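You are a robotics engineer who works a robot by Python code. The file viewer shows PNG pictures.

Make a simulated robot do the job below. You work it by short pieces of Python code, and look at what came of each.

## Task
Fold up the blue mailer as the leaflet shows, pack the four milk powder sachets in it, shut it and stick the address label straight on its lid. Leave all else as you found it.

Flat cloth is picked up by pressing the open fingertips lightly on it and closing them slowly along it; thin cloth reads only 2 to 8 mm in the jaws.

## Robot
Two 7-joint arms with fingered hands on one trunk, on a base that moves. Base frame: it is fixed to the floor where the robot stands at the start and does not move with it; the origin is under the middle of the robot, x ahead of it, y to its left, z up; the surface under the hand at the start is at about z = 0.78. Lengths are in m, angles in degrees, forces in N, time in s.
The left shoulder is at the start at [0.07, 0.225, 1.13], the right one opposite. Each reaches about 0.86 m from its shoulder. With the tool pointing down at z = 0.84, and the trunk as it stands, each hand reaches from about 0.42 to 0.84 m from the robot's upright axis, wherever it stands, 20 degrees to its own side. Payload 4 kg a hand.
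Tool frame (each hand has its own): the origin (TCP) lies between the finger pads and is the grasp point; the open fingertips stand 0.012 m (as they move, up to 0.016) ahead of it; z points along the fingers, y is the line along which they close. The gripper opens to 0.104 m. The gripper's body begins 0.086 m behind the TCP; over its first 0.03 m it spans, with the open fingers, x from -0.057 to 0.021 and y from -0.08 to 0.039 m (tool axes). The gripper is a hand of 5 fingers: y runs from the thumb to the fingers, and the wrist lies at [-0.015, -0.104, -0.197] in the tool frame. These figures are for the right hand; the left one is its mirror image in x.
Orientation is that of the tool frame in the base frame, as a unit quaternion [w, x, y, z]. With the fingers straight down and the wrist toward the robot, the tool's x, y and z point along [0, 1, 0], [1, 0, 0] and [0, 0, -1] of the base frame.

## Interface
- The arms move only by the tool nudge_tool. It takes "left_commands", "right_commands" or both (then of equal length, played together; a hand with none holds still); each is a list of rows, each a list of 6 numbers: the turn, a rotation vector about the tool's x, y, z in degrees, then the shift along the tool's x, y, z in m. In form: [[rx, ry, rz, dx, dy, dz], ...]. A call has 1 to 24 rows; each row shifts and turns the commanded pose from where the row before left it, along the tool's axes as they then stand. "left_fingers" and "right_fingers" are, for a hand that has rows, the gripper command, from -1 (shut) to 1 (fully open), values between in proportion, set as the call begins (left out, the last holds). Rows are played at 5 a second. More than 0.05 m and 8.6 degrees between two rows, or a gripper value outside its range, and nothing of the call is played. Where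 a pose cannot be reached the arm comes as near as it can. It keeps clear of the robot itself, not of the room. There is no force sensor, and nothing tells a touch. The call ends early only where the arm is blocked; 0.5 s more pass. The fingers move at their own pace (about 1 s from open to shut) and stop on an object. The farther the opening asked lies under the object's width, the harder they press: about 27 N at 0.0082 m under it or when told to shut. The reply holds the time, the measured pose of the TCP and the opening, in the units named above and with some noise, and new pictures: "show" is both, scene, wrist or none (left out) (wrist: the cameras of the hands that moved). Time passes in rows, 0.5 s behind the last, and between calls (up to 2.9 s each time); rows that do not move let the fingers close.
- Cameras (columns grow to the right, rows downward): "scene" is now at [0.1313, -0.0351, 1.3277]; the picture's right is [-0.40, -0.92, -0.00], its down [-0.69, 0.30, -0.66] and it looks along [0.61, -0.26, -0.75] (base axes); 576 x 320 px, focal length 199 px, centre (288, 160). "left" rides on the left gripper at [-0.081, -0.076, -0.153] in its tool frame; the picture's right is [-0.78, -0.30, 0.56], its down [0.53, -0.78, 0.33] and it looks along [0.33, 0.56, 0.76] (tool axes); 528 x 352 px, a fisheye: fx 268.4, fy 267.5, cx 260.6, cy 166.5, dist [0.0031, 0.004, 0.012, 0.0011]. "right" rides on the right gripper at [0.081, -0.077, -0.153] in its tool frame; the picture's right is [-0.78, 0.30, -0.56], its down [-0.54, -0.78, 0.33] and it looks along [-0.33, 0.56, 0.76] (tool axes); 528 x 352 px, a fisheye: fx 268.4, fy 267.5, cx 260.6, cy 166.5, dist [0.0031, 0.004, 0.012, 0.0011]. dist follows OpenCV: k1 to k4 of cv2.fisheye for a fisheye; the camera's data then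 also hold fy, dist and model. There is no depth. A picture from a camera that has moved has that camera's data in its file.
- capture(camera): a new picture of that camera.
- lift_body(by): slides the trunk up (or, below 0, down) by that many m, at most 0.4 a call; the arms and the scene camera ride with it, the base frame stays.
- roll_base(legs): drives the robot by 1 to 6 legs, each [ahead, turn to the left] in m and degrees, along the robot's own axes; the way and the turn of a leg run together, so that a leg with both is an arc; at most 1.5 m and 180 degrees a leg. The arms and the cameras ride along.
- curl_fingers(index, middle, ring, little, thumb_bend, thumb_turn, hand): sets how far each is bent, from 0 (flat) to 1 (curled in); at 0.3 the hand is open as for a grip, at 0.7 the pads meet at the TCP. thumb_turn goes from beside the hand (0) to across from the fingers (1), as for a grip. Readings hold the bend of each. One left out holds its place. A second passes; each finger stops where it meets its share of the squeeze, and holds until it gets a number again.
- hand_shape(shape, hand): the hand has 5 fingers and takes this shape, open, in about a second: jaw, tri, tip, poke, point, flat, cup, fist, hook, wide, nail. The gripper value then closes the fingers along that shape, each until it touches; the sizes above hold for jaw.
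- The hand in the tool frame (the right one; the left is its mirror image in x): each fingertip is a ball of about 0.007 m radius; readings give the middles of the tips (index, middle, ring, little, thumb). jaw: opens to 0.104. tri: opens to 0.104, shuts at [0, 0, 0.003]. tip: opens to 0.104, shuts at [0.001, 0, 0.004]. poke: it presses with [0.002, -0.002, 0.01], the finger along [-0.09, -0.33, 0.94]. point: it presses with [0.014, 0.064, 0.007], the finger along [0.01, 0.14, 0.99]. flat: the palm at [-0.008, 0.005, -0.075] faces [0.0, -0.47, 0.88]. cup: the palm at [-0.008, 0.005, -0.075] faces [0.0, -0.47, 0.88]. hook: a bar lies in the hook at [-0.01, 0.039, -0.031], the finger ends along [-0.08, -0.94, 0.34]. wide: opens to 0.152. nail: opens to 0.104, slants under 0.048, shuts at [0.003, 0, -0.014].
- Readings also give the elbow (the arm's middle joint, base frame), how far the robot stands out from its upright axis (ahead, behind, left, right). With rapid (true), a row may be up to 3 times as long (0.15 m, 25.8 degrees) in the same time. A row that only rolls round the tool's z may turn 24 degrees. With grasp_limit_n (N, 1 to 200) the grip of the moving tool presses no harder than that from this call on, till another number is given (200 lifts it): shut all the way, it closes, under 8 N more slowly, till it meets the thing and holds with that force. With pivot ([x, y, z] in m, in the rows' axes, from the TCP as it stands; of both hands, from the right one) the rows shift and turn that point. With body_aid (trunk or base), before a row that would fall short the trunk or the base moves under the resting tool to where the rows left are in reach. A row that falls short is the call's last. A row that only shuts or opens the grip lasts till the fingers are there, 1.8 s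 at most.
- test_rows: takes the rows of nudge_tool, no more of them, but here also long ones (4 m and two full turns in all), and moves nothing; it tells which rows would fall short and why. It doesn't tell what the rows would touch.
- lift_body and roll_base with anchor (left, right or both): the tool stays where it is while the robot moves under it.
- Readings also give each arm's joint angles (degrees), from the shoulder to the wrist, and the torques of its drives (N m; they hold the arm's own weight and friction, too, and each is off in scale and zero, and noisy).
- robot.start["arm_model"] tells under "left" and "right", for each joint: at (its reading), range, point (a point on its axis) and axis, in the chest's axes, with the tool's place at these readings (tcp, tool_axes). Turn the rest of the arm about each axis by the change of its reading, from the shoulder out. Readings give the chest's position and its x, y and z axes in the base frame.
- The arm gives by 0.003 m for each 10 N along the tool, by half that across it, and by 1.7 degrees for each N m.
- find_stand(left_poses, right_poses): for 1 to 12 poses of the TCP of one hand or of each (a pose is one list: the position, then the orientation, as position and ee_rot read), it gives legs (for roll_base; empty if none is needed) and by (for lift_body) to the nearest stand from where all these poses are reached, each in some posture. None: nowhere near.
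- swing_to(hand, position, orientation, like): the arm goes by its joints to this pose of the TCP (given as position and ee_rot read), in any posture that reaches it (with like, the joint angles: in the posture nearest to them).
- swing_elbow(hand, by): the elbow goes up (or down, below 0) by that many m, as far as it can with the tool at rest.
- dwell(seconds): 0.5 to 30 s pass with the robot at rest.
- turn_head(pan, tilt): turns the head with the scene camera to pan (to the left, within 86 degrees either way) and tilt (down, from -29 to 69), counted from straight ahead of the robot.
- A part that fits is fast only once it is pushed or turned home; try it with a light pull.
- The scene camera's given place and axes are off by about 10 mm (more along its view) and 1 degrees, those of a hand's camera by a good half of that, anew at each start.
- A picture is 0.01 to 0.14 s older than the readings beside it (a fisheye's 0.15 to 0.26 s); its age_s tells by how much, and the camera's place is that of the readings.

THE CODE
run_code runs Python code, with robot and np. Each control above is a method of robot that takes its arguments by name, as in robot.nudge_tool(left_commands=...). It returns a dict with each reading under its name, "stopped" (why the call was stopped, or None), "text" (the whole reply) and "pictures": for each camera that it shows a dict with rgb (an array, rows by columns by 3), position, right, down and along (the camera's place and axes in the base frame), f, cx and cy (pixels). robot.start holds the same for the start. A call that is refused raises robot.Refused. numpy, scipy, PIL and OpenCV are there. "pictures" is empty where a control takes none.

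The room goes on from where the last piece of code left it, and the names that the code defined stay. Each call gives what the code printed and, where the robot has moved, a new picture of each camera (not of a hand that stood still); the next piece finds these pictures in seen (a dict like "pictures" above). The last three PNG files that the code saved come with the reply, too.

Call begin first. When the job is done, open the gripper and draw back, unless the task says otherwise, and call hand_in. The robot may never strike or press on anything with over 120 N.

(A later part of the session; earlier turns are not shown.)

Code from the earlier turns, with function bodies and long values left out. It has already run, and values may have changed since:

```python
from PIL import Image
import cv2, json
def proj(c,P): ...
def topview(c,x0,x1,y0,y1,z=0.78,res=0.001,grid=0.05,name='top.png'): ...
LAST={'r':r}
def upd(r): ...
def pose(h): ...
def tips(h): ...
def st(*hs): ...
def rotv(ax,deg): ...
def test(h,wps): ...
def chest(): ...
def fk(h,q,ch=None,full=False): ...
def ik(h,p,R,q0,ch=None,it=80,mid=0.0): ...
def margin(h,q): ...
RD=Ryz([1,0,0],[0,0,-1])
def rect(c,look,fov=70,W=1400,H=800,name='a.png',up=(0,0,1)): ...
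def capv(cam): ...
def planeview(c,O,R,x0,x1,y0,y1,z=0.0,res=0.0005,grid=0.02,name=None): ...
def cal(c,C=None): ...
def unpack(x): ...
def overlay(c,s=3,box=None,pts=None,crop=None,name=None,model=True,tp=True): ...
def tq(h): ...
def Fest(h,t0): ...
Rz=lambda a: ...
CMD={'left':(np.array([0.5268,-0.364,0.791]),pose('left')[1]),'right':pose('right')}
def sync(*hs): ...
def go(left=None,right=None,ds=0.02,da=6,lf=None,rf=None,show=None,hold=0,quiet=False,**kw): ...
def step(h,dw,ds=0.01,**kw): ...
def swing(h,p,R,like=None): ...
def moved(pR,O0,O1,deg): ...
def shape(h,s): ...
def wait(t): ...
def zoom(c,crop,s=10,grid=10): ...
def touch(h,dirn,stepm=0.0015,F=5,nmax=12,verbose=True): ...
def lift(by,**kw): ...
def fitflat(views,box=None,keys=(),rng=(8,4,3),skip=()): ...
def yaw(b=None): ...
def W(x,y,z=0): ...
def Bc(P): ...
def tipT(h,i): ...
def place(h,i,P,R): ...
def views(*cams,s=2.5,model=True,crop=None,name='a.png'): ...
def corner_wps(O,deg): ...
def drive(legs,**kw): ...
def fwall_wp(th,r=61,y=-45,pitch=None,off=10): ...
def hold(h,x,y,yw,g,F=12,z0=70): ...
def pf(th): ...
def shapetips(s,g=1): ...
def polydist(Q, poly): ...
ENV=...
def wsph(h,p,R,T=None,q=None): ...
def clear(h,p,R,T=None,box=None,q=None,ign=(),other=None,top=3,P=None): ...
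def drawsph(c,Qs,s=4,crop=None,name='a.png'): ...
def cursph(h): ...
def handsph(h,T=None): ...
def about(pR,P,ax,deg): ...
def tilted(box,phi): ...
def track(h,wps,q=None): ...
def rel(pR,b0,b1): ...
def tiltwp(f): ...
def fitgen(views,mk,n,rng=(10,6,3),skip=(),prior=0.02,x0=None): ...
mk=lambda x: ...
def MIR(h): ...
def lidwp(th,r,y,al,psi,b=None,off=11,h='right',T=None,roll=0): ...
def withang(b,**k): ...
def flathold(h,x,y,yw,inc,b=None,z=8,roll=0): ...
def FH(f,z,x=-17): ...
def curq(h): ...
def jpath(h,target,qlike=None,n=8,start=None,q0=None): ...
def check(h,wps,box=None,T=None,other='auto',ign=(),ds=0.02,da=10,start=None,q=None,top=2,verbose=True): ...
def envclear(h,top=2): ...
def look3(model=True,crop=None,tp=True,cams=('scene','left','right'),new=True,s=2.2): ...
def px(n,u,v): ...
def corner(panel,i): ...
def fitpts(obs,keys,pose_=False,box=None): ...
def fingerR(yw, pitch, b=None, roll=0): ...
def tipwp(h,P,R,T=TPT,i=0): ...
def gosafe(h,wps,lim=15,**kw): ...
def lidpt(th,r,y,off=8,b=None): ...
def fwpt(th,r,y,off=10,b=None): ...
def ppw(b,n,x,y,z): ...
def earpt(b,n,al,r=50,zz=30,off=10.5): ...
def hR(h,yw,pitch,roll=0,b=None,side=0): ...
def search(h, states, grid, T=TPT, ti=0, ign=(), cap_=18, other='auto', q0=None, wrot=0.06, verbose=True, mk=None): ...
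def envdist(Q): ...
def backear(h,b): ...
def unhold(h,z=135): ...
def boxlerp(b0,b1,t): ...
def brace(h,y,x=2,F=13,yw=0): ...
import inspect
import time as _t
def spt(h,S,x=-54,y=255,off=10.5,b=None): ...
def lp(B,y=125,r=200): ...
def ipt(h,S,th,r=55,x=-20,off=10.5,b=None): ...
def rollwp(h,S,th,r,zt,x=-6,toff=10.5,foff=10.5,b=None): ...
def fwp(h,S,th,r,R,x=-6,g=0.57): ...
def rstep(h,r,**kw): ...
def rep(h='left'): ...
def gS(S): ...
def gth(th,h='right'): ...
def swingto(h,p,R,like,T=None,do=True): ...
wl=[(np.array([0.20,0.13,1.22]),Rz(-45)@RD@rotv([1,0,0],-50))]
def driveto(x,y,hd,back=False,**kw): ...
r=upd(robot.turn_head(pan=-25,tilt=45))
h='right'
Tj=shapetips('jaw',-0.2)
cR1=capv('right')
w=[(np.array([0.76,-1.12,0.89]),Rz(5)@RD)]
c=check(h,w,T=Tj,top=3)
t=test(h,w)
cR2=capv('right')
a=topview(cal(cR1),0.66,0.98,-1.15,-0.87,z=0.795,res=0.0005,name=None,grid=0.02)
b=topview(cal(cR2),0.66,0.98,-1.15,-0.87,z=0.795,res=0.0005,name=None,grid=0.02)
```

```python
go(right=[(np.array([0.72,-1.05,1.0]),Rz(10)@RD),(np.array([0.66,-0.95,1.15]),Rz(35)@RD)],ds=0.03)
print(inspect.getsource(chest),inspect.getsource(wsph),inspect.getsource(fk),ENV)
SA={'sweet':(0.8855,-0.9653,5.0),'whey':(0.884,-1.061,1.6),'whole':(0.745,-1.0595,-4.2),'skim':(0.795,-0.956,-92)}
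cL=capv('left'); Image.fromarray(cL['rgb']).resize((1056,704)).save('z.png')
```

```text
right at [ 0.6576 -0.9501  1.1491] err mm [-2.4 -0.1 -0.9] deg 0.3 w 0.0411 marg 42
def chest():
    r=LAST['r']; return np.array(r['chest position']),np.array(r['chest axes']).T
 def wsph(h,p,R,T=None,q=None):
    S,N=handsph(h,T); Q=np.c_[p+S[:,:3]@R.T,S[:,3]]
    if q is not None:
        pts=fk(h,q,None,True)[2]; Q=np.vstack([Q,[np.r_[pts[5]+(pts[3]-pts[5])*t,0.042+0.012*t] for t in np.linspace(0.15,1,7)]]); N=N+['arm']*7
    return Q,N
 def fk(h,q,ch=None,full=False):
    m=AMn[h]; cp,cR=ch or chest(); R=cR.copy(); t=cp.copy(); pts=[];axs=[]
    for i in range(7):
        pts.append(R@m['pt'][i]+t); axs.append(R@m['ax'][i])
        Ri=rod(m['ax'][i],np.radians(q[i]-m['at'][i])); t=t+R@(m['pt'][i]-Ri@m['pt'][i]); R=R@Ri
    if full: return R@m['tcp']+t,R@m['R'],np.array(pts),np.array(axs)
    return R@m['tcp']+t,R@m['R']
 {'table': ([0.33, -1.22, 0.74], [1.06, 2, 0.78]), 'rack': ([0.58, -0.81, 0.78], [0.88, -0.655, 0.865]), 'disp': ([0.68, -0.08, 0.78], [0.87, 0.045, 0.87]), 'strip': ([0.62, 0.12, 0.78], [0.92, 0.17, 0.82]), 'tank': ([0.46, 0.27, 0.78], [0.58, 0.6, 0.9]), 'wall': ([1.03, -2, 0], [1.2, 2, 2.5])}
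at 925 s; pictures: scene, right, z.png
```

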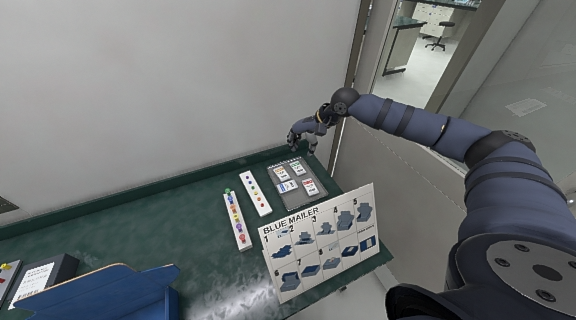

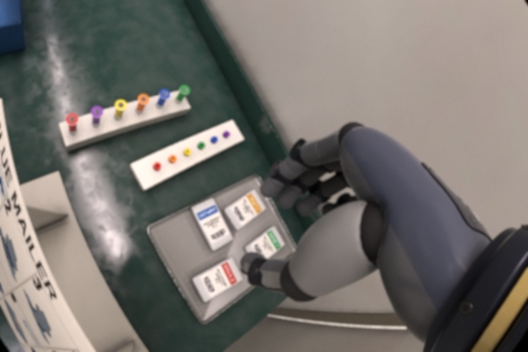

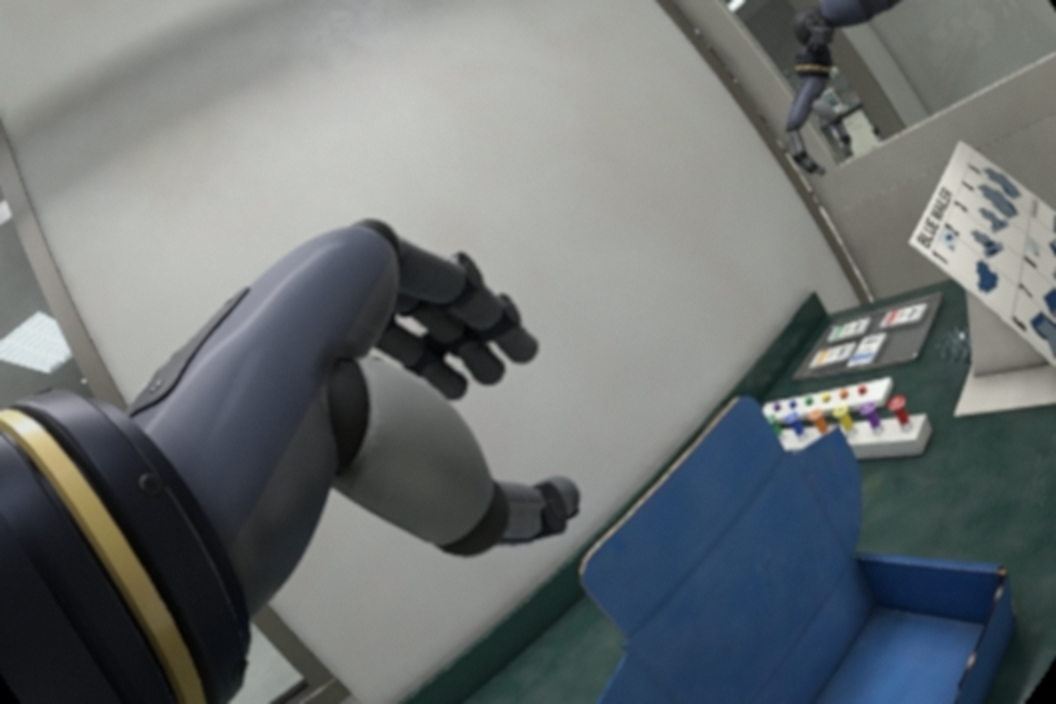

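```python
def Rpick(a,tilt,fl=1): return Rz(a)@rotv([0,1,0],-tilt)@Rz(90*fl)@RD
def chestat(x,y,hd,z): return (np.array([x,y,z]),Rz(hd))
def armclear(h,q,ch):
    pts=fk(h,q,ch,True)[2]
    Q=np.array([np.r_[pts[5]+(pts[3]-pts[5])*t,0.042+0.014*t] for t in np.linspace(0,1,8)]+[np.r_[pts[3]+(pts[1]-pts[3])*t,0.06] for t in np.linspace(0,1,7)])
    return float((envdist(Q[:,:3])['leaflet']-Q[:,3]).min()*1000)
def poses(tilt):
    P={k:(np.array([x,y,0.796]),Rpick(a,tilt)) for k,(x,y,a) in SA.items() if k!='skim'}
    P['skim']=(np.array([0.795,-0.956,0.796]),Rz(-2)@RD)
    P['b1']=(W(0,-30,14),Rpick(0,tilt)); P['b2']=(W(0,40,14),Rpick(0,tilt)); return P
t=_t.time()
for tilt in (0,12):
  for (x,y,hd) in [(0.20,-0.78,30),(0.16,-0.82,45),(0.22,-0.80,45),(0.24,-0.75,20)]:
    for z in (1.25,1.33):
        ch=chestat(x,y,hd,z); o=[]
        for k,(p,R) in poses(tilt).items():
            best=None
            for q0 in ([45,40,-70,50,-70,60,100],[50,40,-60,60,70,-50,-10]):
                q,e=ik('right',p,R,q0,ch,it=50,mid=0.1); s=(e>1e-3,-margin('right',q))
                if best is None or s<best[0]: best=(s,q,e)
            _,q,e=best; o.append('%s:%s q4=%.0f c%.0f'%(k,'ok' if e<1e-3 else 'E%.0f'%(e*1000),q[3],armclear('right',q,ch)))
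        print(tilt,x,y,hd,z,' | '.join(o))
print(_t.time()-t)
```

```text
0 0.2 -0.78 30 1.25 sweet:ok q4=44 c63 | whey:ok q4=29 c45 | whole:ok q4=82 c96 | skim:ok q4=108 c51 | b1:ok q4=59 c-47 | b2:E41 q4=43 c-31
0 0.2 -0.78 30 1.33 sweet:E10 q4=3 c110 | whey:E22 q4=6 c108 | whole:ok q4=67 c97 | skim:ok q4=95 c49 | b1:ok q4=39 c12 | b2:E58 q4=34 c17
0 0.16 -0.82 45 1.25 sweet:ok q4=40 c51 | whey:ok q4=20 c57 | whole:ok q4=79 c135 | skim:ok q4=107 c102 | b1:ok q4=62 c-37 | b2:ok q4=28 c33
0 0.16 -0.82 45 1.33 sweet:E13 q4=18 c105 | whey:E36 q4=19 c95 | whole:ok q4=65 c130 | skim:ok q4=94 c92 | b1:ok q4=44 c7 | b2:E81 q4=3 c90
0 0.22 -0.8 45 1.25 sweet:ok q4=62 c122 | whey:ok q4=50 c124 | whole:ok q4=89 c160 | skim:ok q4=116 c123 | b1:ok q4=72 c-12 | b2:ok q4=46 c-2
0 0.22 -0.8 45 1.33 sweet:ok q4=44 c110 | whey:ok q4=23 c113 | whole:ok q4=75 c163 | skim:ok q4=103 c118 | b1:ok q4=56 c-5 | b2:E19 q4=32 c31
0 0.24 -0.75 20 1.25 sweet:ok q4=48 c58 | whey:ok q4=35 c40 | whole:ok q4=83 c67 | skim:ok q4=110 c16 | b1:ok q4=61 c-44 | b2:E65 q4=55 c-57
0 0.24 -0.75 20 1.33 sweet:ok q4=17 c99 | whey:E18 q4=4 c114 | whole:ok q4=69 c78 | skim:ok q4=96 c24 | b1:E22 q4=53 c3 | b2:E77 q4=43 c-9
12 0.2 -0.78 30 1.25 sweet:ok q4=60 c59 | whey:ok q4=50 c23 | whole:ok q4=90 c89 | skim:ok q4=108 c51 | b1:ok q4=61 c-58 | b2:E54 q4=52 c-29
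12 0.2 -0.78 30 1.33 sweet:ok q4=41 c58 | whey:ok q4=23 c72 | whole:ok q4=77 c83 | skim:ok q4=95 c49 | b1:ok q4=43 c13 | b2:E66 q4=41 c17
12 0.16 -0.82 45 1.25 sweet:ok q4=58 c94 | whey:ok q4=46 c97 | whole:ok q4=88 c114 | skim:ok q4=107 c102 | b1:ok q4=65 c-50 | b2:ok q4=33 c34
12 0.16 -0.82 45 1.33 sweet:ok q4=37 c69 | whey:ok q4=7 c95 | whole:ok q4=74 c115 | skim:ok q4=94 c92 | b1:ok q4=47 c7 | b2:E33 q4=22 c73
12 0.22 -0.8 45 1.25 sweet:ok q4=74 c138 | whey:ok q4=64 c142 | whole:ok q4=96 c141 | skim:ok q4=116 c123 | b1:ok q4=72 c-26 | b2:ok q4=47 c-1
12 0.22 -0.8 45 1.33 sweet:ok q4=58 c160 | whey:ok q4=45 c157 | whole:ok q4=82 c138 | skim:ok q4=103 c118 | b1:ok q4=57 c-17 | b2:E43 q4=29 c39
12 0.24 -0.75 20 1.25 sweet:ok q4=63 c48 | whey:ok q4=54 c47 | whole:ok q4=92 c63 | skim:ok q4=110 c16 | b1:E40 q4=63 c-50 | b2:E74 q4=61 c-51
12 0.24 -0.75 20 1.33 sweet:ok q4=45 c52 | whey:ok q4=30 c62 | whole:ok q4=78 c65 | skim:ok q4=96 c24 | b1:E39 q4=50 c-3 | b2:E82 q4=50 c-5
7.604457139968872
at 925 s; pictures: none, as the robot has not moved
```

```python
def evalstand(st_,keys,tilt=0):
    ch=chestat(*st_); print('==',st_)
    for k in keys:
        p,R=poses(tilt)[k]; o=[]
        for q0 in ([45,40,-70,50,-70,60,100],[50,40,-60,60,70,-50,-10]):
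            q,e=ik('right',p,R,q0,ch,it=60,mid=0.15); o.append('%s %s m%.0f c%.0f'%(q.round(0),'ok' if e<1e-3 else 'E%.0f'%(e*1000),margin('right',q),armclear('right',q,ch)))
        print(k,' | '.join(o))
evalstand((0.20,-0.81,45,1.28),['sweet','whey','whole','skim'])
evalstand((0.18,-0.82,55,1.28),['sweet','whey','whole','skim'])
evalstand((0.0,-0.38,35,1.30),['b1','b2'])
evalstand((0.02,-0.45,55,1.33),['b1','b2'])
evalstand((-0.03,-0.30,0,1.28),['b1','b2'])
```

```text
== (0.2, -0.81, 45, 1.28)
sweet [ 19.  73. -54.  50. -35.  57.  71.] ok m48 c119 | [  1.  61.  -8.  50. 111. -68. -99.] ok m47 c69
whey [ 13.  73. -54.  36. -24.  66.  60.] ok m34 c115 | [  -2.   62.    0.   36.  112.  -76. -111.] ok m34 c69
whole [ -1.  94. -76.  82.  26.  39.  28.] ok m53 c157 | [  89.  105. -146.   85.  163.  -35. -121.] E13 m1 c128
skim [ 21.  87. -81. 109.   3. -48. 126.] ok m35 c119 | [ -5.  87. -53. 109.   4. -48. 124.] ok m35 c117
== (0.18, -0.82, 55, 1.28)
sweet [  4.  78. -55.  45. -11.  58.  59.] ok m43 c136 | [ -16.   61.   11.   45.  114.  -70. -104.] ok m43 c72
whey [  1.  72. -61.  22.  -1.  74.  51.] ok m20 c111 | [ -10.   62.   14.   22.  113.  -80. -119.] ok m20 c79
whole [ -6.  94. -89.  77.  48.  51.  16.] ok m53 c169 | [ 124.  140. -135.   77.  109.  -64.  -98.] ok m7 c10
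skim [ 13.  94. -84. 107.  -4. -44. 145.] ok m27 c127 | [  1.  94. -72. 107.  -4. -44. 147.] ok m25 c128
== (0.0, -0.38, 35, 1.3)
b1 [   6.   51.  -38.  102. -117.   42.  149.] ok m23 c94 | [ 23.  59. -62. 102.  65. -30. -22.] ok m42 c82
b2 [   9.   35.  -31.   97. -127.   54.  148.] ok m24 c112 | [ 29.  49. -64.  97.  59. -36. -15.] ok m47 c79
== (0.02, -0.45, 55, 1.33)
b1 [ -23.   23.    7.  106. -131.   55.  135.] ok m33 c130 | [  4.  67. -55. 106.  29. -18.  22.] ok m38 c95
b2 [ -12.   17.    3.  101. -139.   60.  139.] ok m25 c147 | [ 15.  59. -59. 101.  36. -26.  16.] ok m43 c88
== (-0.03, -0.3, 0, 1.28)
b1 [ 51.  26. -80.  75. -91.  48. 125.] ok m47 c163 | [ 43.  24. -66.  75.  79. -56. -56.] ok m47 c170
b2 [ 52.  16. -82.  70. -95.  47. 131.] ok m39 c188 | [ 45.  15. -69.  70.  76. -54. -51.] ok m38 c196
at 925 s; pictures: none, as the robot has not moved
```

```python
wl=[(np.array([0.33,-0.27,1.22]),Rz(-115)@RD@rotv([1,0,0],-35))]
t=test('left',wl); print(t[:200]); check('left',wl,T=shapetips('jaw',-0.1))
if 'every' in t:
    go(left=wl,ds=0.03,hold=1); cL=capv('left'); c=cal(cL)
    v=rect(c,[0.1,-0.66,0.95],fov=100,W=1000,H=1100,name=None); im=v['rgb'].copy()
    for x in np.arange(-0.1,0.41,0.1):
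        for z in np.arange(0.2,1.5,0.1):
            u=proj(v,np.array([x,-0.66,z])); cv2.circle(im,(int(u[0]),int(u[1])),2,(255,255,0),-1)
            if abs(x-0.3)<1e-6: cv2.putText(im,'%.1f'%z,(int(u[0])+3,int(u[1])),0,0.45,(255,0,0),1)
        u=proj(v,np.array([x,-0.66,0.8])); cv2.putText(im,'x%.1f'%x,(int(u[0]),int(u[1])+14),0,0.45,(255,0,0),1)
    Image.fromarray(im).save('z.png')
```

```text
every row is in reach
left fingertips at the last pose, as now bent (base frame): [[0.312, -0.292, 1.235], [0.328, -0.298, 1.236], [0.344, -0.305, 1.239], [0.359, -0.306, 1.25], [0.339, -0.248, 1.201]
0 [(176.2, 'T', 'rng_tip'), (223.9, 'L', 'thb_tip')] marg 11  [ 45. 102. -65. 102. -22. 104.  62.]
left at [ 0.3292 -0.2691  1.2206] err mm [-0.8  0.9  0.6] deg 0.4 w 0.0461 marg 6
at 928 s; pictures: scene, left, z.png
```

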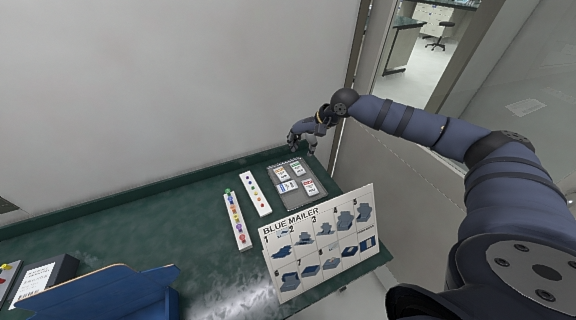

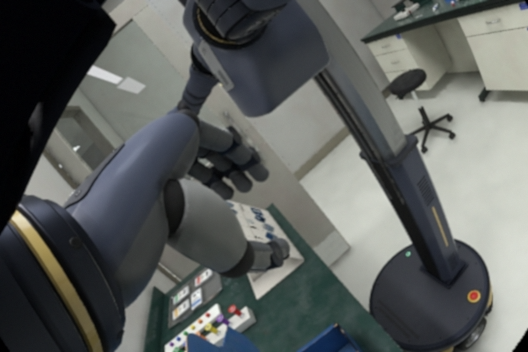

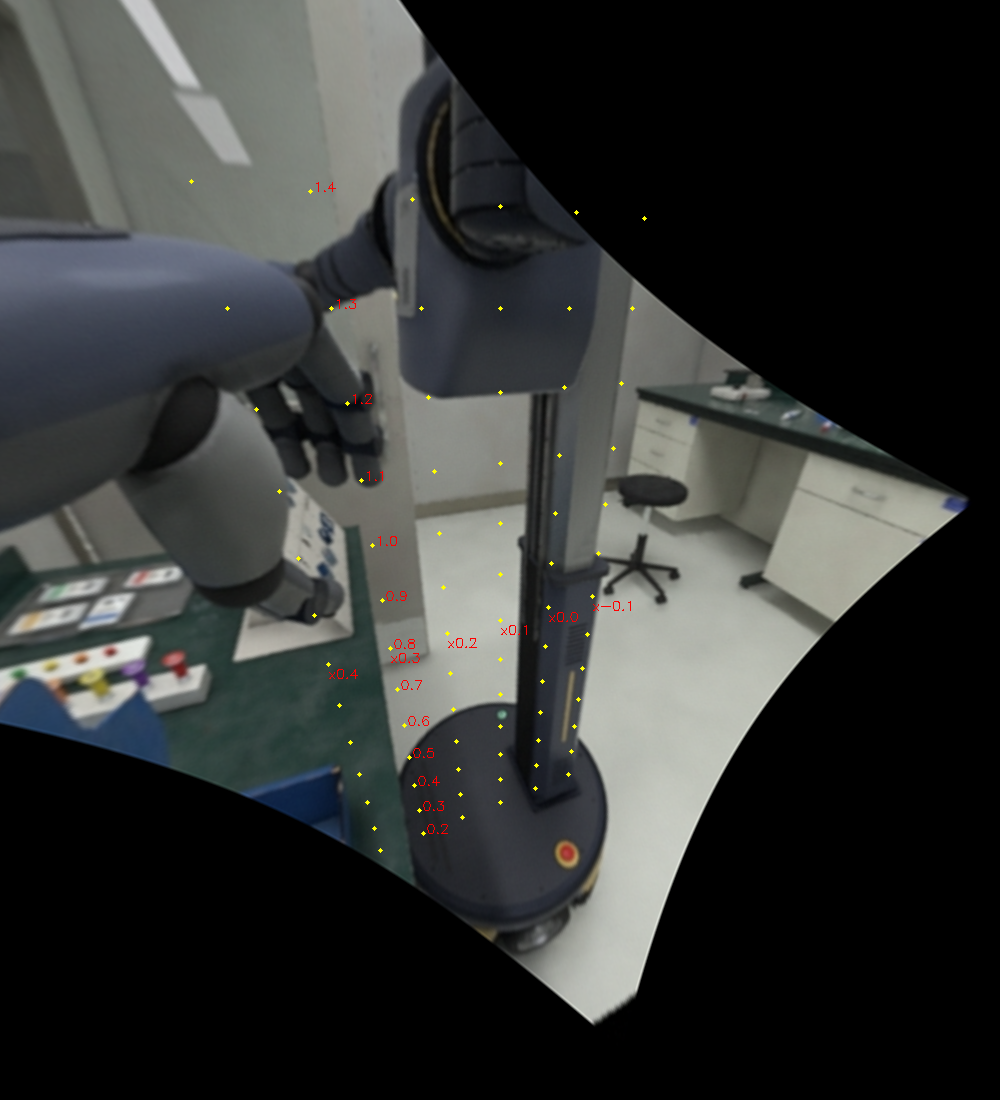

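```python
def RB(x,y,z,R=None):
    X,Y,H=LAST['r']['robot x, y, heading']; p=np.array([X,Y,0])+Rz(H)@np.array([x,y,z]); return p if R is None else (p,Rz(H)@R)
go(left=[RB(0.30,0.45,1.24,Rz(-60)@RD@rotv([1,0,0],-40))],ds=0.03)
w=RB(0.44,-0.22,1.2,Rz(50)@RD@rotv([1,0,0],-10)); print(test(h,[w])[:100]); go(right=[w],ds=0.03)
ok=swingto(h,*RB(0.42,-0.14,1.2,Rz(88)@RD@rotv([1,0,0],-15)),[75,55,-90,103,-45,50,105],T=Tj)
if ok:
    r=driveto(0.21,-0.81,45); print(r['stopped']); st()
```

```text
left at [ 0.3958 -0.2059  1.2429] err mm [-0.1  1.5  2.9] deg 0.2 w 0.0461 marg 28
every row is in reach
right fingertips at the last pose, as now bent (base frame): [[0.556, -0.852, 
right at [ 0.5411 -0.8751  1.2001] err mm [0.6 1.3 0.1] deg 0.4 w 0.0411 marg 15
target [ 83.  66. -88. 117. -56.  49. 128.] err 0.0000 clear 140.2 dev 0.18
right p [ 0.5206 -0.7962  1.1996] y [0.03 0.97 0.26] z [ 0.01  0.26 -0.97] w 0.0411 q [80.7, 65.8, -85.2, 117.4, -57.0, 49.5, 128.4] elb [0.3244, -1.179, 1.3732]
[[0, -53.98968431168596], [0.1870060159460118, 0], [0, 98.58968431168597]]
[0.2094, -0.8169, 44.8] [0.2103, -0.8156, 1.3923]
None
left p [ 0.1035 -0.2811  1.2418] y [ 0.74 -0.2   0.64] z [ 0.62 -0.17 -0.77] w 0.0461 q [97.8, 119.6, -105.0, 99.4, -17.0, 78.0, 85.2] elb [-0.2078, -0.4971, 1.3665]
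right p [ 0.6052 -0.6178  1.2012] y [-0.65  0.71  0.26] z [-0.18  0.19 -0.97] w 0.0411 q [81.0, 65.9, -84.7, 117.4, -56.8, 50.1, 128.9] elb [0.7326, -1.0316, 1.3696]
at 945 s; pictures: scene, right, left
```

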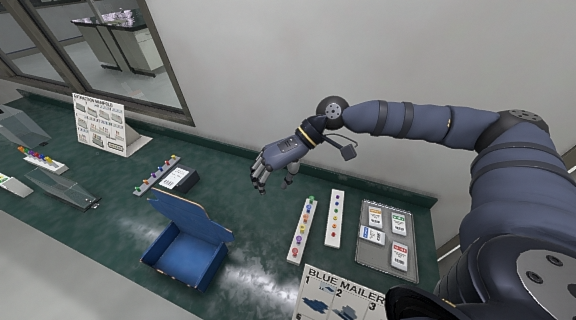

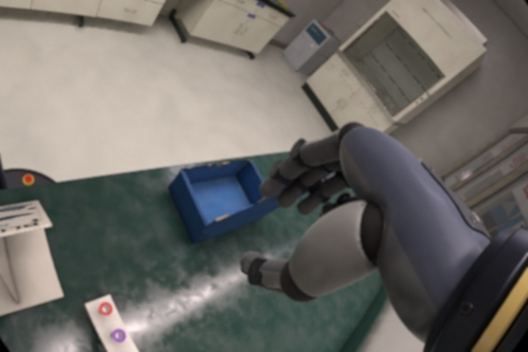

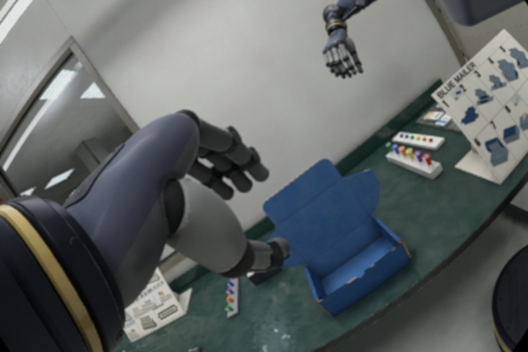

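```python
lift(-0.11)
Tg=shapetips('jaw',0.3)
x,y,a=SA['sweet']; Rg=Rpick(a,0)
w=[(np.array([0.75,-0.80,1.05]),Rz(100)@RD@rotv([1,0,0],-10)),(np.array([x-0.003,y,0.92]),Rg),(np.array([x-0.003,y,0.835]),Rg)]
c=check(h,w,T=Tg,top=3); t=test(h,w+[(np.array([x-0.003,y,0.794]),Rg)]); print(t[:200])
def sachet_poly(x,y,a,z=0.795):
    return np.array([[x,y,z]])+np.array([[50,27,0],[50,-27,0],[-50,-27,0],[-50,27,0]])/1000@Rz(a).T
def showsach(name='z.png',keys=None):
    c=cal(capv('right')); im=cv2.resize(c['rgb'],None,fx=2.4,fy=2.4,interpolation=cv2.INTER_CUBIC)
    for k in keys or SA:
        P=sachet_poly(*SA[k]); Q=np.vstack([np.linspace(P[i],P[(i+1)%4],8) for i in range(4)]); u=(proj(c,Q)+0.5)*2.4
        cv2.polylines(im,[u.astype(np.int32)],True,(0,255,255),1,cv2.LINE_AA)
    for P in tips('right')[[0,1,2,4]]:
        u=(proj(c,np.r_[P[:2],0.790])+0.5)*2.4; cv2.circle(im,(int(u[0]),int(u[1])),int(0.007/np.linalg.norm(np.r_[P[:2],0.79]-c['position'])*268*2.4),(255,0,0),1)
    Image.fromarray(im).save(name); return c
if 'every' in t and c>25:
    go(right=[(None,None)],rf=0.3,quiet=True); gosafe(h,w,ds=0.025,lim=25); wait(0.5); print(curq(h)); c=showsach()
```

```text
chest [0.2101, -0.8169, 1.2843] [array([-0.0002, -0.0008,  0.0001]), array([ 0.0005, -0.0004,  0.0004])]
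0 [(135.5, 'leaflet', 'idx_tip'), (158.9, 'Dr', 'mid_tip'), (169.8, 'rack', 'thb_tip')] marg 24  [ 51. 101. -67. 116. -47.  42. 116.]
1 [(83.5, 'wall', 'wrist'), (104.3, 'rack', 'mid_tip'), (128.5, 'table', 'idx_tip')] marg 31  [ 26.  92. -61.  74. -32.  53.  82.]
2 [(43.5, 'table', 'idx_tip'), (83.5, 'wall', 'wrist'), (86.5, 'rack', 'mid_p')] marg 57  [ 21.  81. -60.  63. -31.  52.  74.]
every row is in reach
right fingertips at the last pose, as now bent (base frame): [[0.874, -0.939, 0.789], [0.891, -0.936, 0.789], [0.908, -0.934, 0.793], [0.922, -0.932, 0.805], [0.885, -0.994, 0.79
right [ 0.7514 -0.8005  1.0505] err [ 1.4 -0.5  0.5] marg 28 [(170, 'rack', 'thb_tip'), (199, 'wall', 'wrist'), (207, 'leaflet', 'cam')]
right [ 0.883  -0.9645  0.9189] err [ 0.5  0.8 -1.1] marg 49 [(83, 'wall', 'wrist'), (113, 'rack', 'mid_d'), (127, 'table', 'mid_tip')]
right [ 0.885  -0.9648  0.8348] err [ 2.5  0.5 -0.2] marg 43 [(43, 'table', 'mid_tip'), (81, 'wall', 'wrist'), (87, 'rack', 'mid_p')]
[  55.4   80.9 -103.8   61.7  -17.1   49.8   67. ]
at 955 s; pictures: scene, right, left, z.png
```

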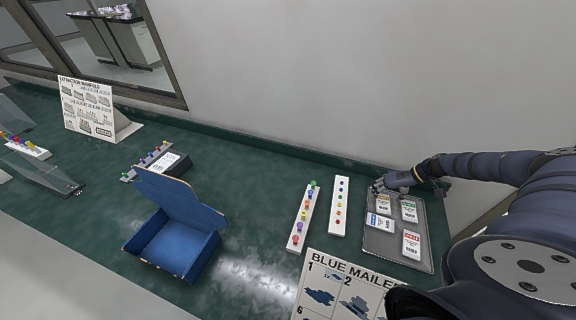

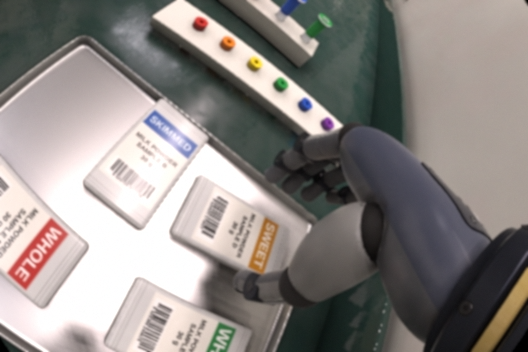

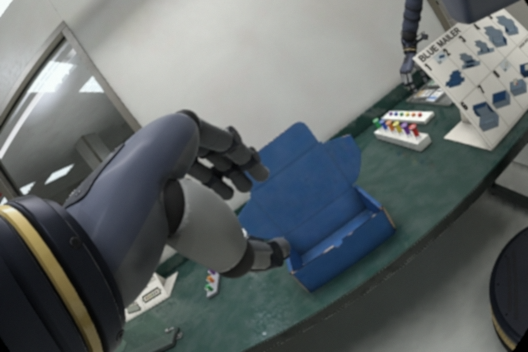

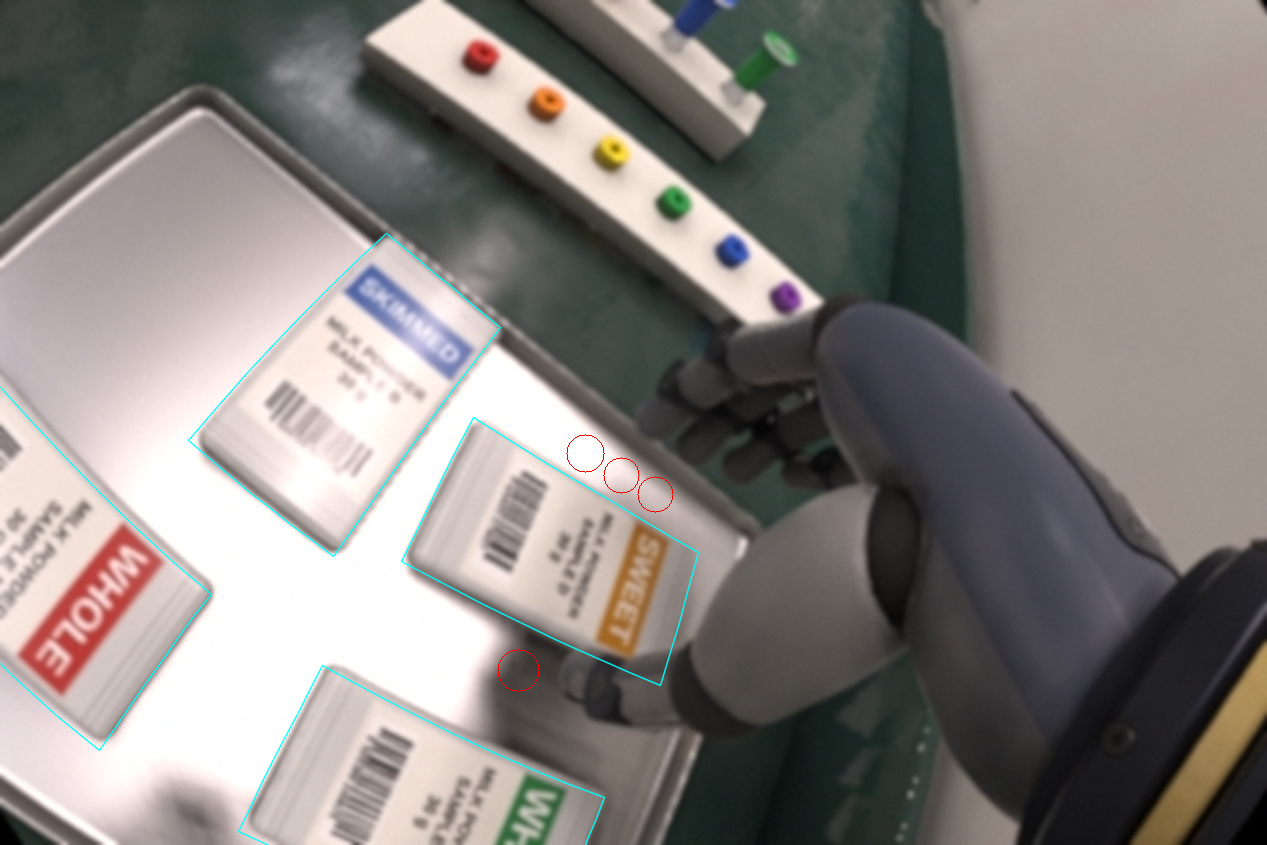

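```python
def pickdown(x,y,R,z=0.7945,lim=8):
    go(right=[(np.array([x,y,0.806]),R)],ds=0.012,hold=2,quiet=True)
    e=pose(h)[0]-CMD[h][0]; t0=tq(h)
    go(right=[(np.array([x,y,z])-e*[1,1,0],R)],ds=0.004,hold=2,quiet=True); print('down',pose(h)[0],Fest(h,t0).round(1),tips(h)[:,2].round(4))
    go(right=[(None,None)],rf=-1,hold=8,grasp_limit_n=lim,quiet=True); print('shut w',LAST['r']['right_width'],pose(h)[0],Fest(h,t0).round(1))
    p=CMD[h][0]; go(right=[(p+[0,0,0.03],None)],ds=0.008,hold=1,quiet=True); print('up w',LAST['r']['right_width'])
pickdown(x-0.005,y,Rg); c=showsach()
```

```text
down [ 0.8815 -0.9652  0.7961] [-0.1 -0.9  5.5] [0.7923 0.7919 0.7958 0.8092 0.7925]
shut w 0.0508 [ 0.8816 -0.9652  0.7964] [ 0.  -0.7  5.8]
up w 0.05
at 960 s; pictures: scene, right, z.png
```

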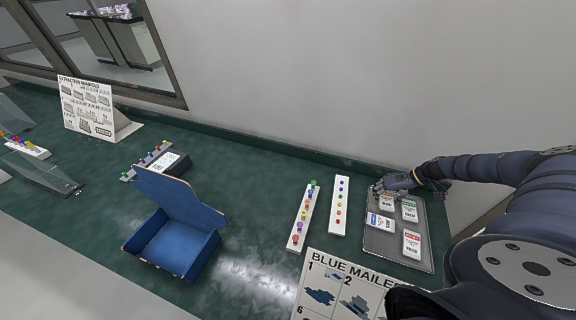

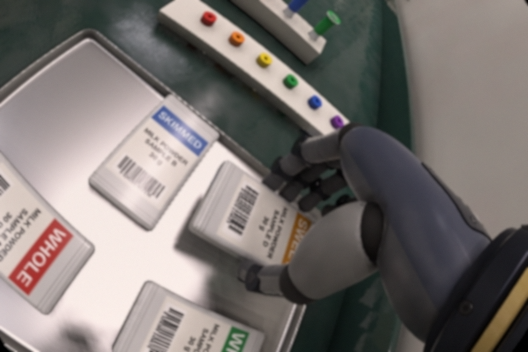

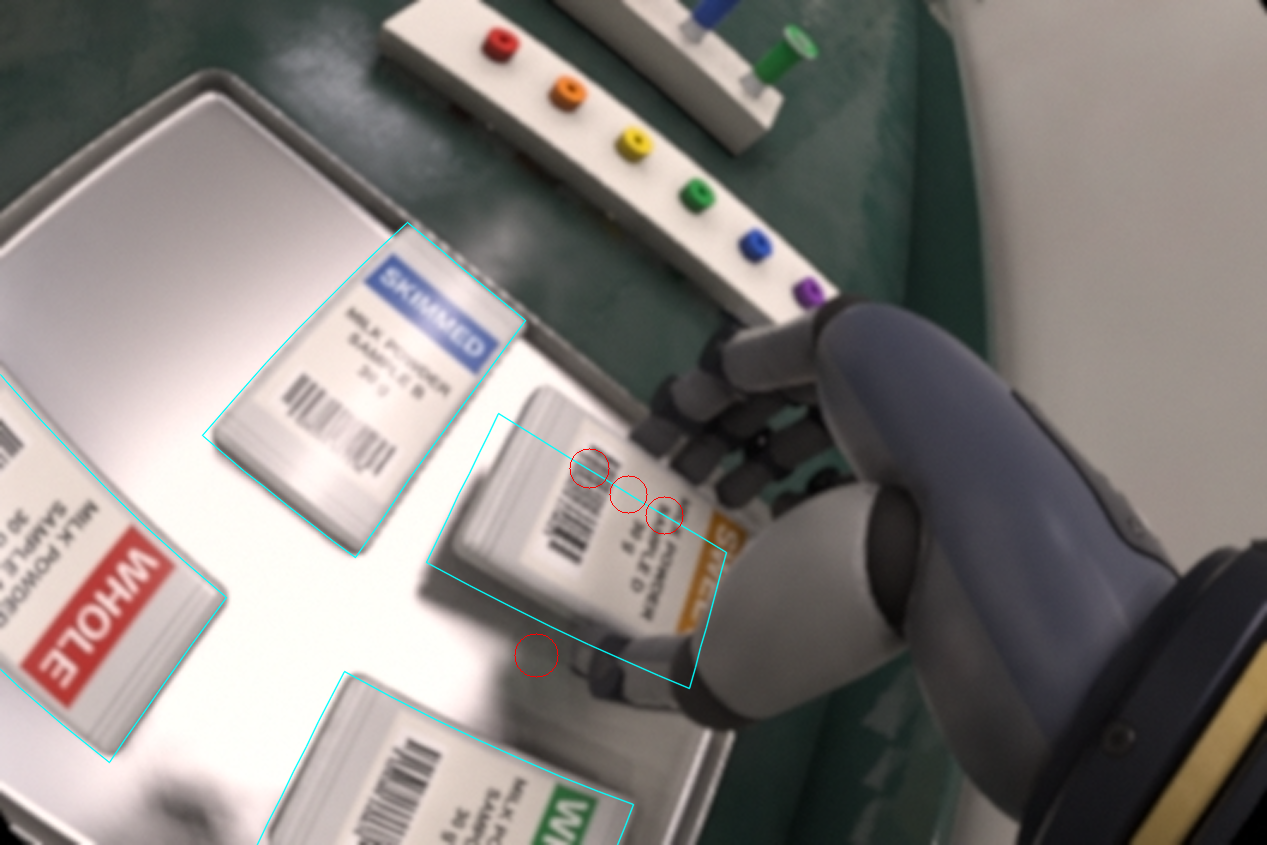

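```python
RC=Rz(88)@RD@rotv([1,0,0],-8)
def tobox():
    p,R=CMD[h]
    w=[(np.array([p[0]-0.01,p[1],0.92]),R),(np.array([0.75,-0.80,1.04]),Rz(102)@RD@rotv([1,0,0],-5)),RB(0.44,-0.14,1.08,RC)]
    t=test(h,w); c=check(h,w,T=Tg,top=1,verbose=False); print(t[:60],c)
    if not('every' in t and c>20): return False
    go(right=w,ds=0.02,da=5,quiet=True); lift(0.11); print('w',LAST['r']['right_width'],envclear(h),envclear('left'))
    r=driveto(-0.03,-0.30,0); print(r['stopped'],'w',r['right_width']); return True
tobox(); upd(robot.turn_head(pan=0,tilt=55)); st()
cs=look3(cams=('scene','right','left'))
```

```text
every row is in reach
right fingertips at the last pose, as  52.1
chest [0.2105, -0.8163, 1.3946] [array([-0.0001, -0.0002, -0.0012]), array([ 0.0015,  0.0003, -0.0013])]
w 0.05 [(206, 'leaflet', 'thb_tip'), (238, 'wall', 'arm')] [(496, 'table', 'thb_tip'), (614, 'leaflet', 'idx_tip')]
[[0, 70.05100943472075], [0.5696472329433365, 0], [0, -114.85100943472074]]
STOPPED: stopped in leg 1: the robot was blocked (the scanner: something stands in the base's way); the commanded pose is now the measured one
[0.2128, -0.8215, 98.3] [0.2103, -0.8166, 1.3947]
stopped in leg 1: the robot was blocked (the scanner: something stands in the base's way); the commanded pose is now the measured one w 0.05
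left p [-0.2846 -0.5875  1.2412] y [0.6  0.48 0.64] z [ 0.5   0.4  -0.77] w 0.0461 q [97.6, 119.5, -105.5, 99.3, -16.8, 77.8, 84.6] elb [-0.2982, -0.9662, 1.3734]
right p [ 0.2828 -0.3606  1.1889] y [-0.98 -0.12  0.14] z [-0.14 -0.01 -0.99] w 0.05 q [77.7, 60.7, -79.8, 113.7, -66.2, 56.7, 135.4] elb [0.6727, -0.4993, 1.3634]
at 978 s; pictures: scene, right, left, a.png, b.png, c.png
```

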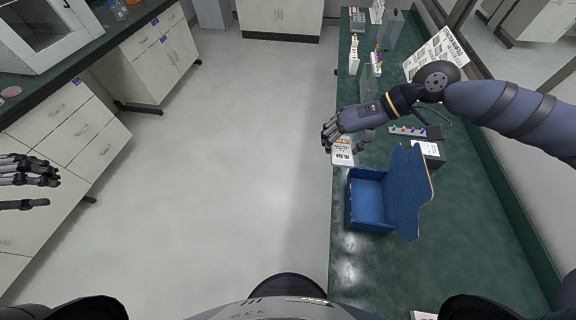

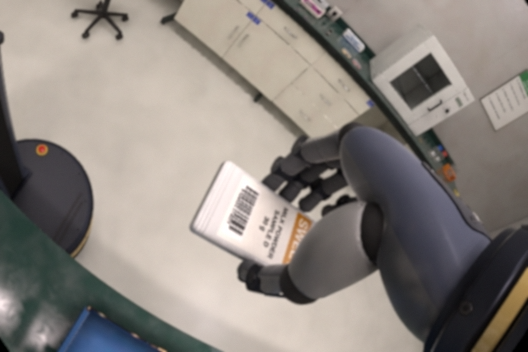

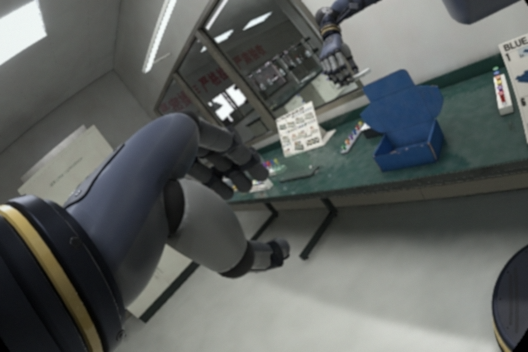

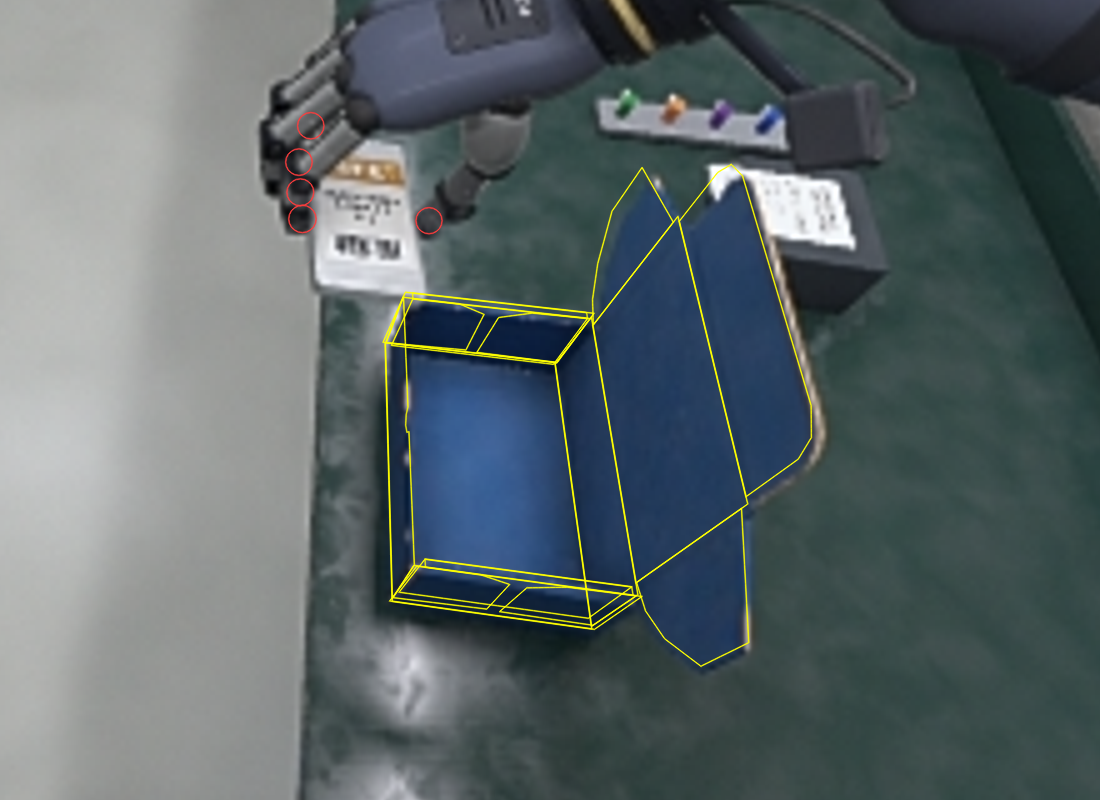

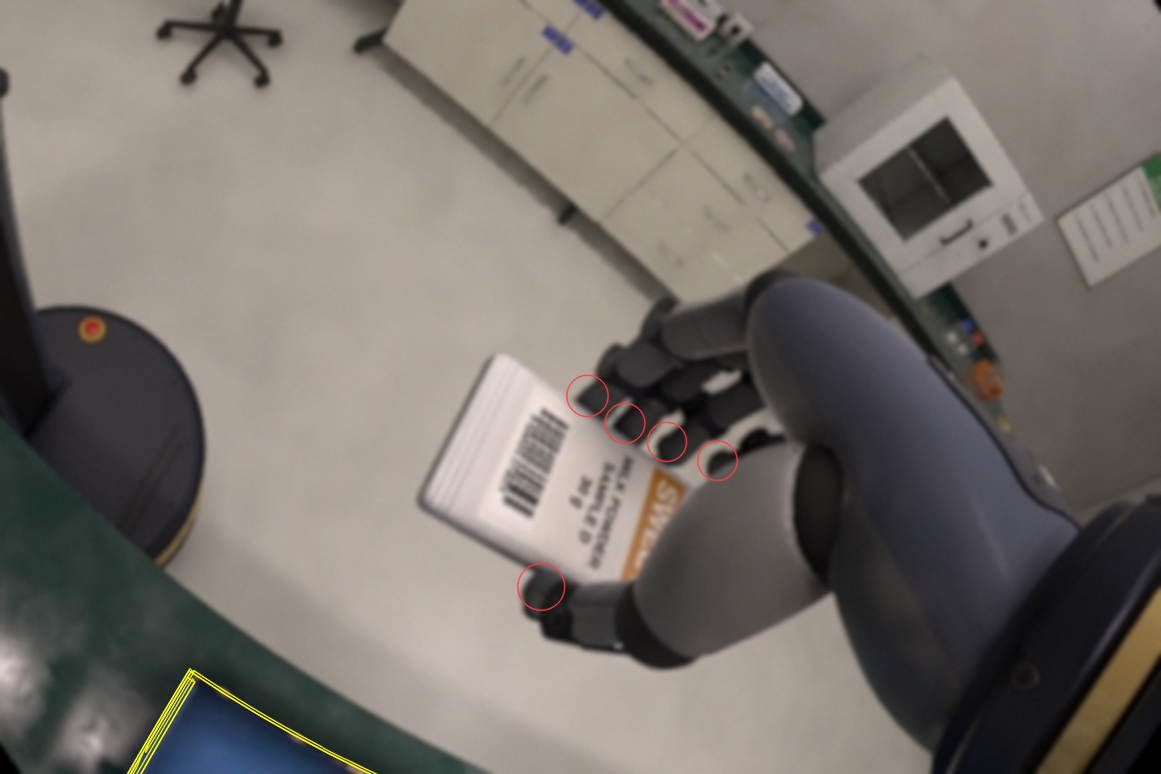

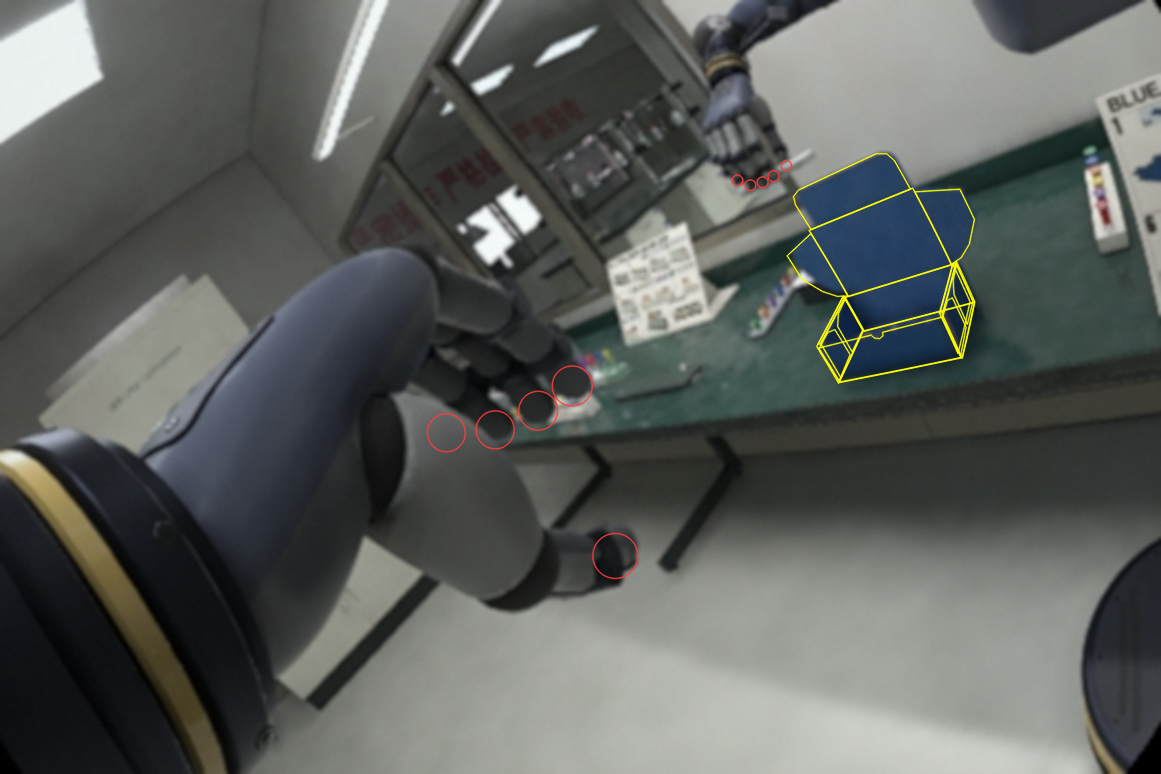

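```python
r=driveto(-0.03,-0.30,0,back=True); print(r['stopped'],'w',r['right_width']); st()
cs=look3(cams=('scene','right','left'))
```

```text
[[0, -163.33425217217706], [-0.5752513276820838, 0], [0, 65.03425217217705]]
[-0.0311, -0.3034, -0.3] [-0.0344, -0.3015, 1.3954]
None w 0.0499
left p [0.2667 0.1516 1.2418] y [ 0.39 -0.66  0.64] z [ 0.32 -0.56 -0.77] w 0.0461 q [97.3, 119.4, -105.4, 99.2, -16.6, 77.8, 84.3] elb [-0.1057, 0.2211, 1.3717]
right p [ 0.4045 -0.4438  1.1882] y [0.03 0.99 0.14] z [ 0.01  0.14 -0.99] w 0.0499 q [77.7, 60.7, -79.8, 113.7, -66.2, 56.7, 135.5] elb [0.2079, -0.8074, 1.3598]
at 990 s; pictures: scene, right, left, a.png, b.png, c.png
```

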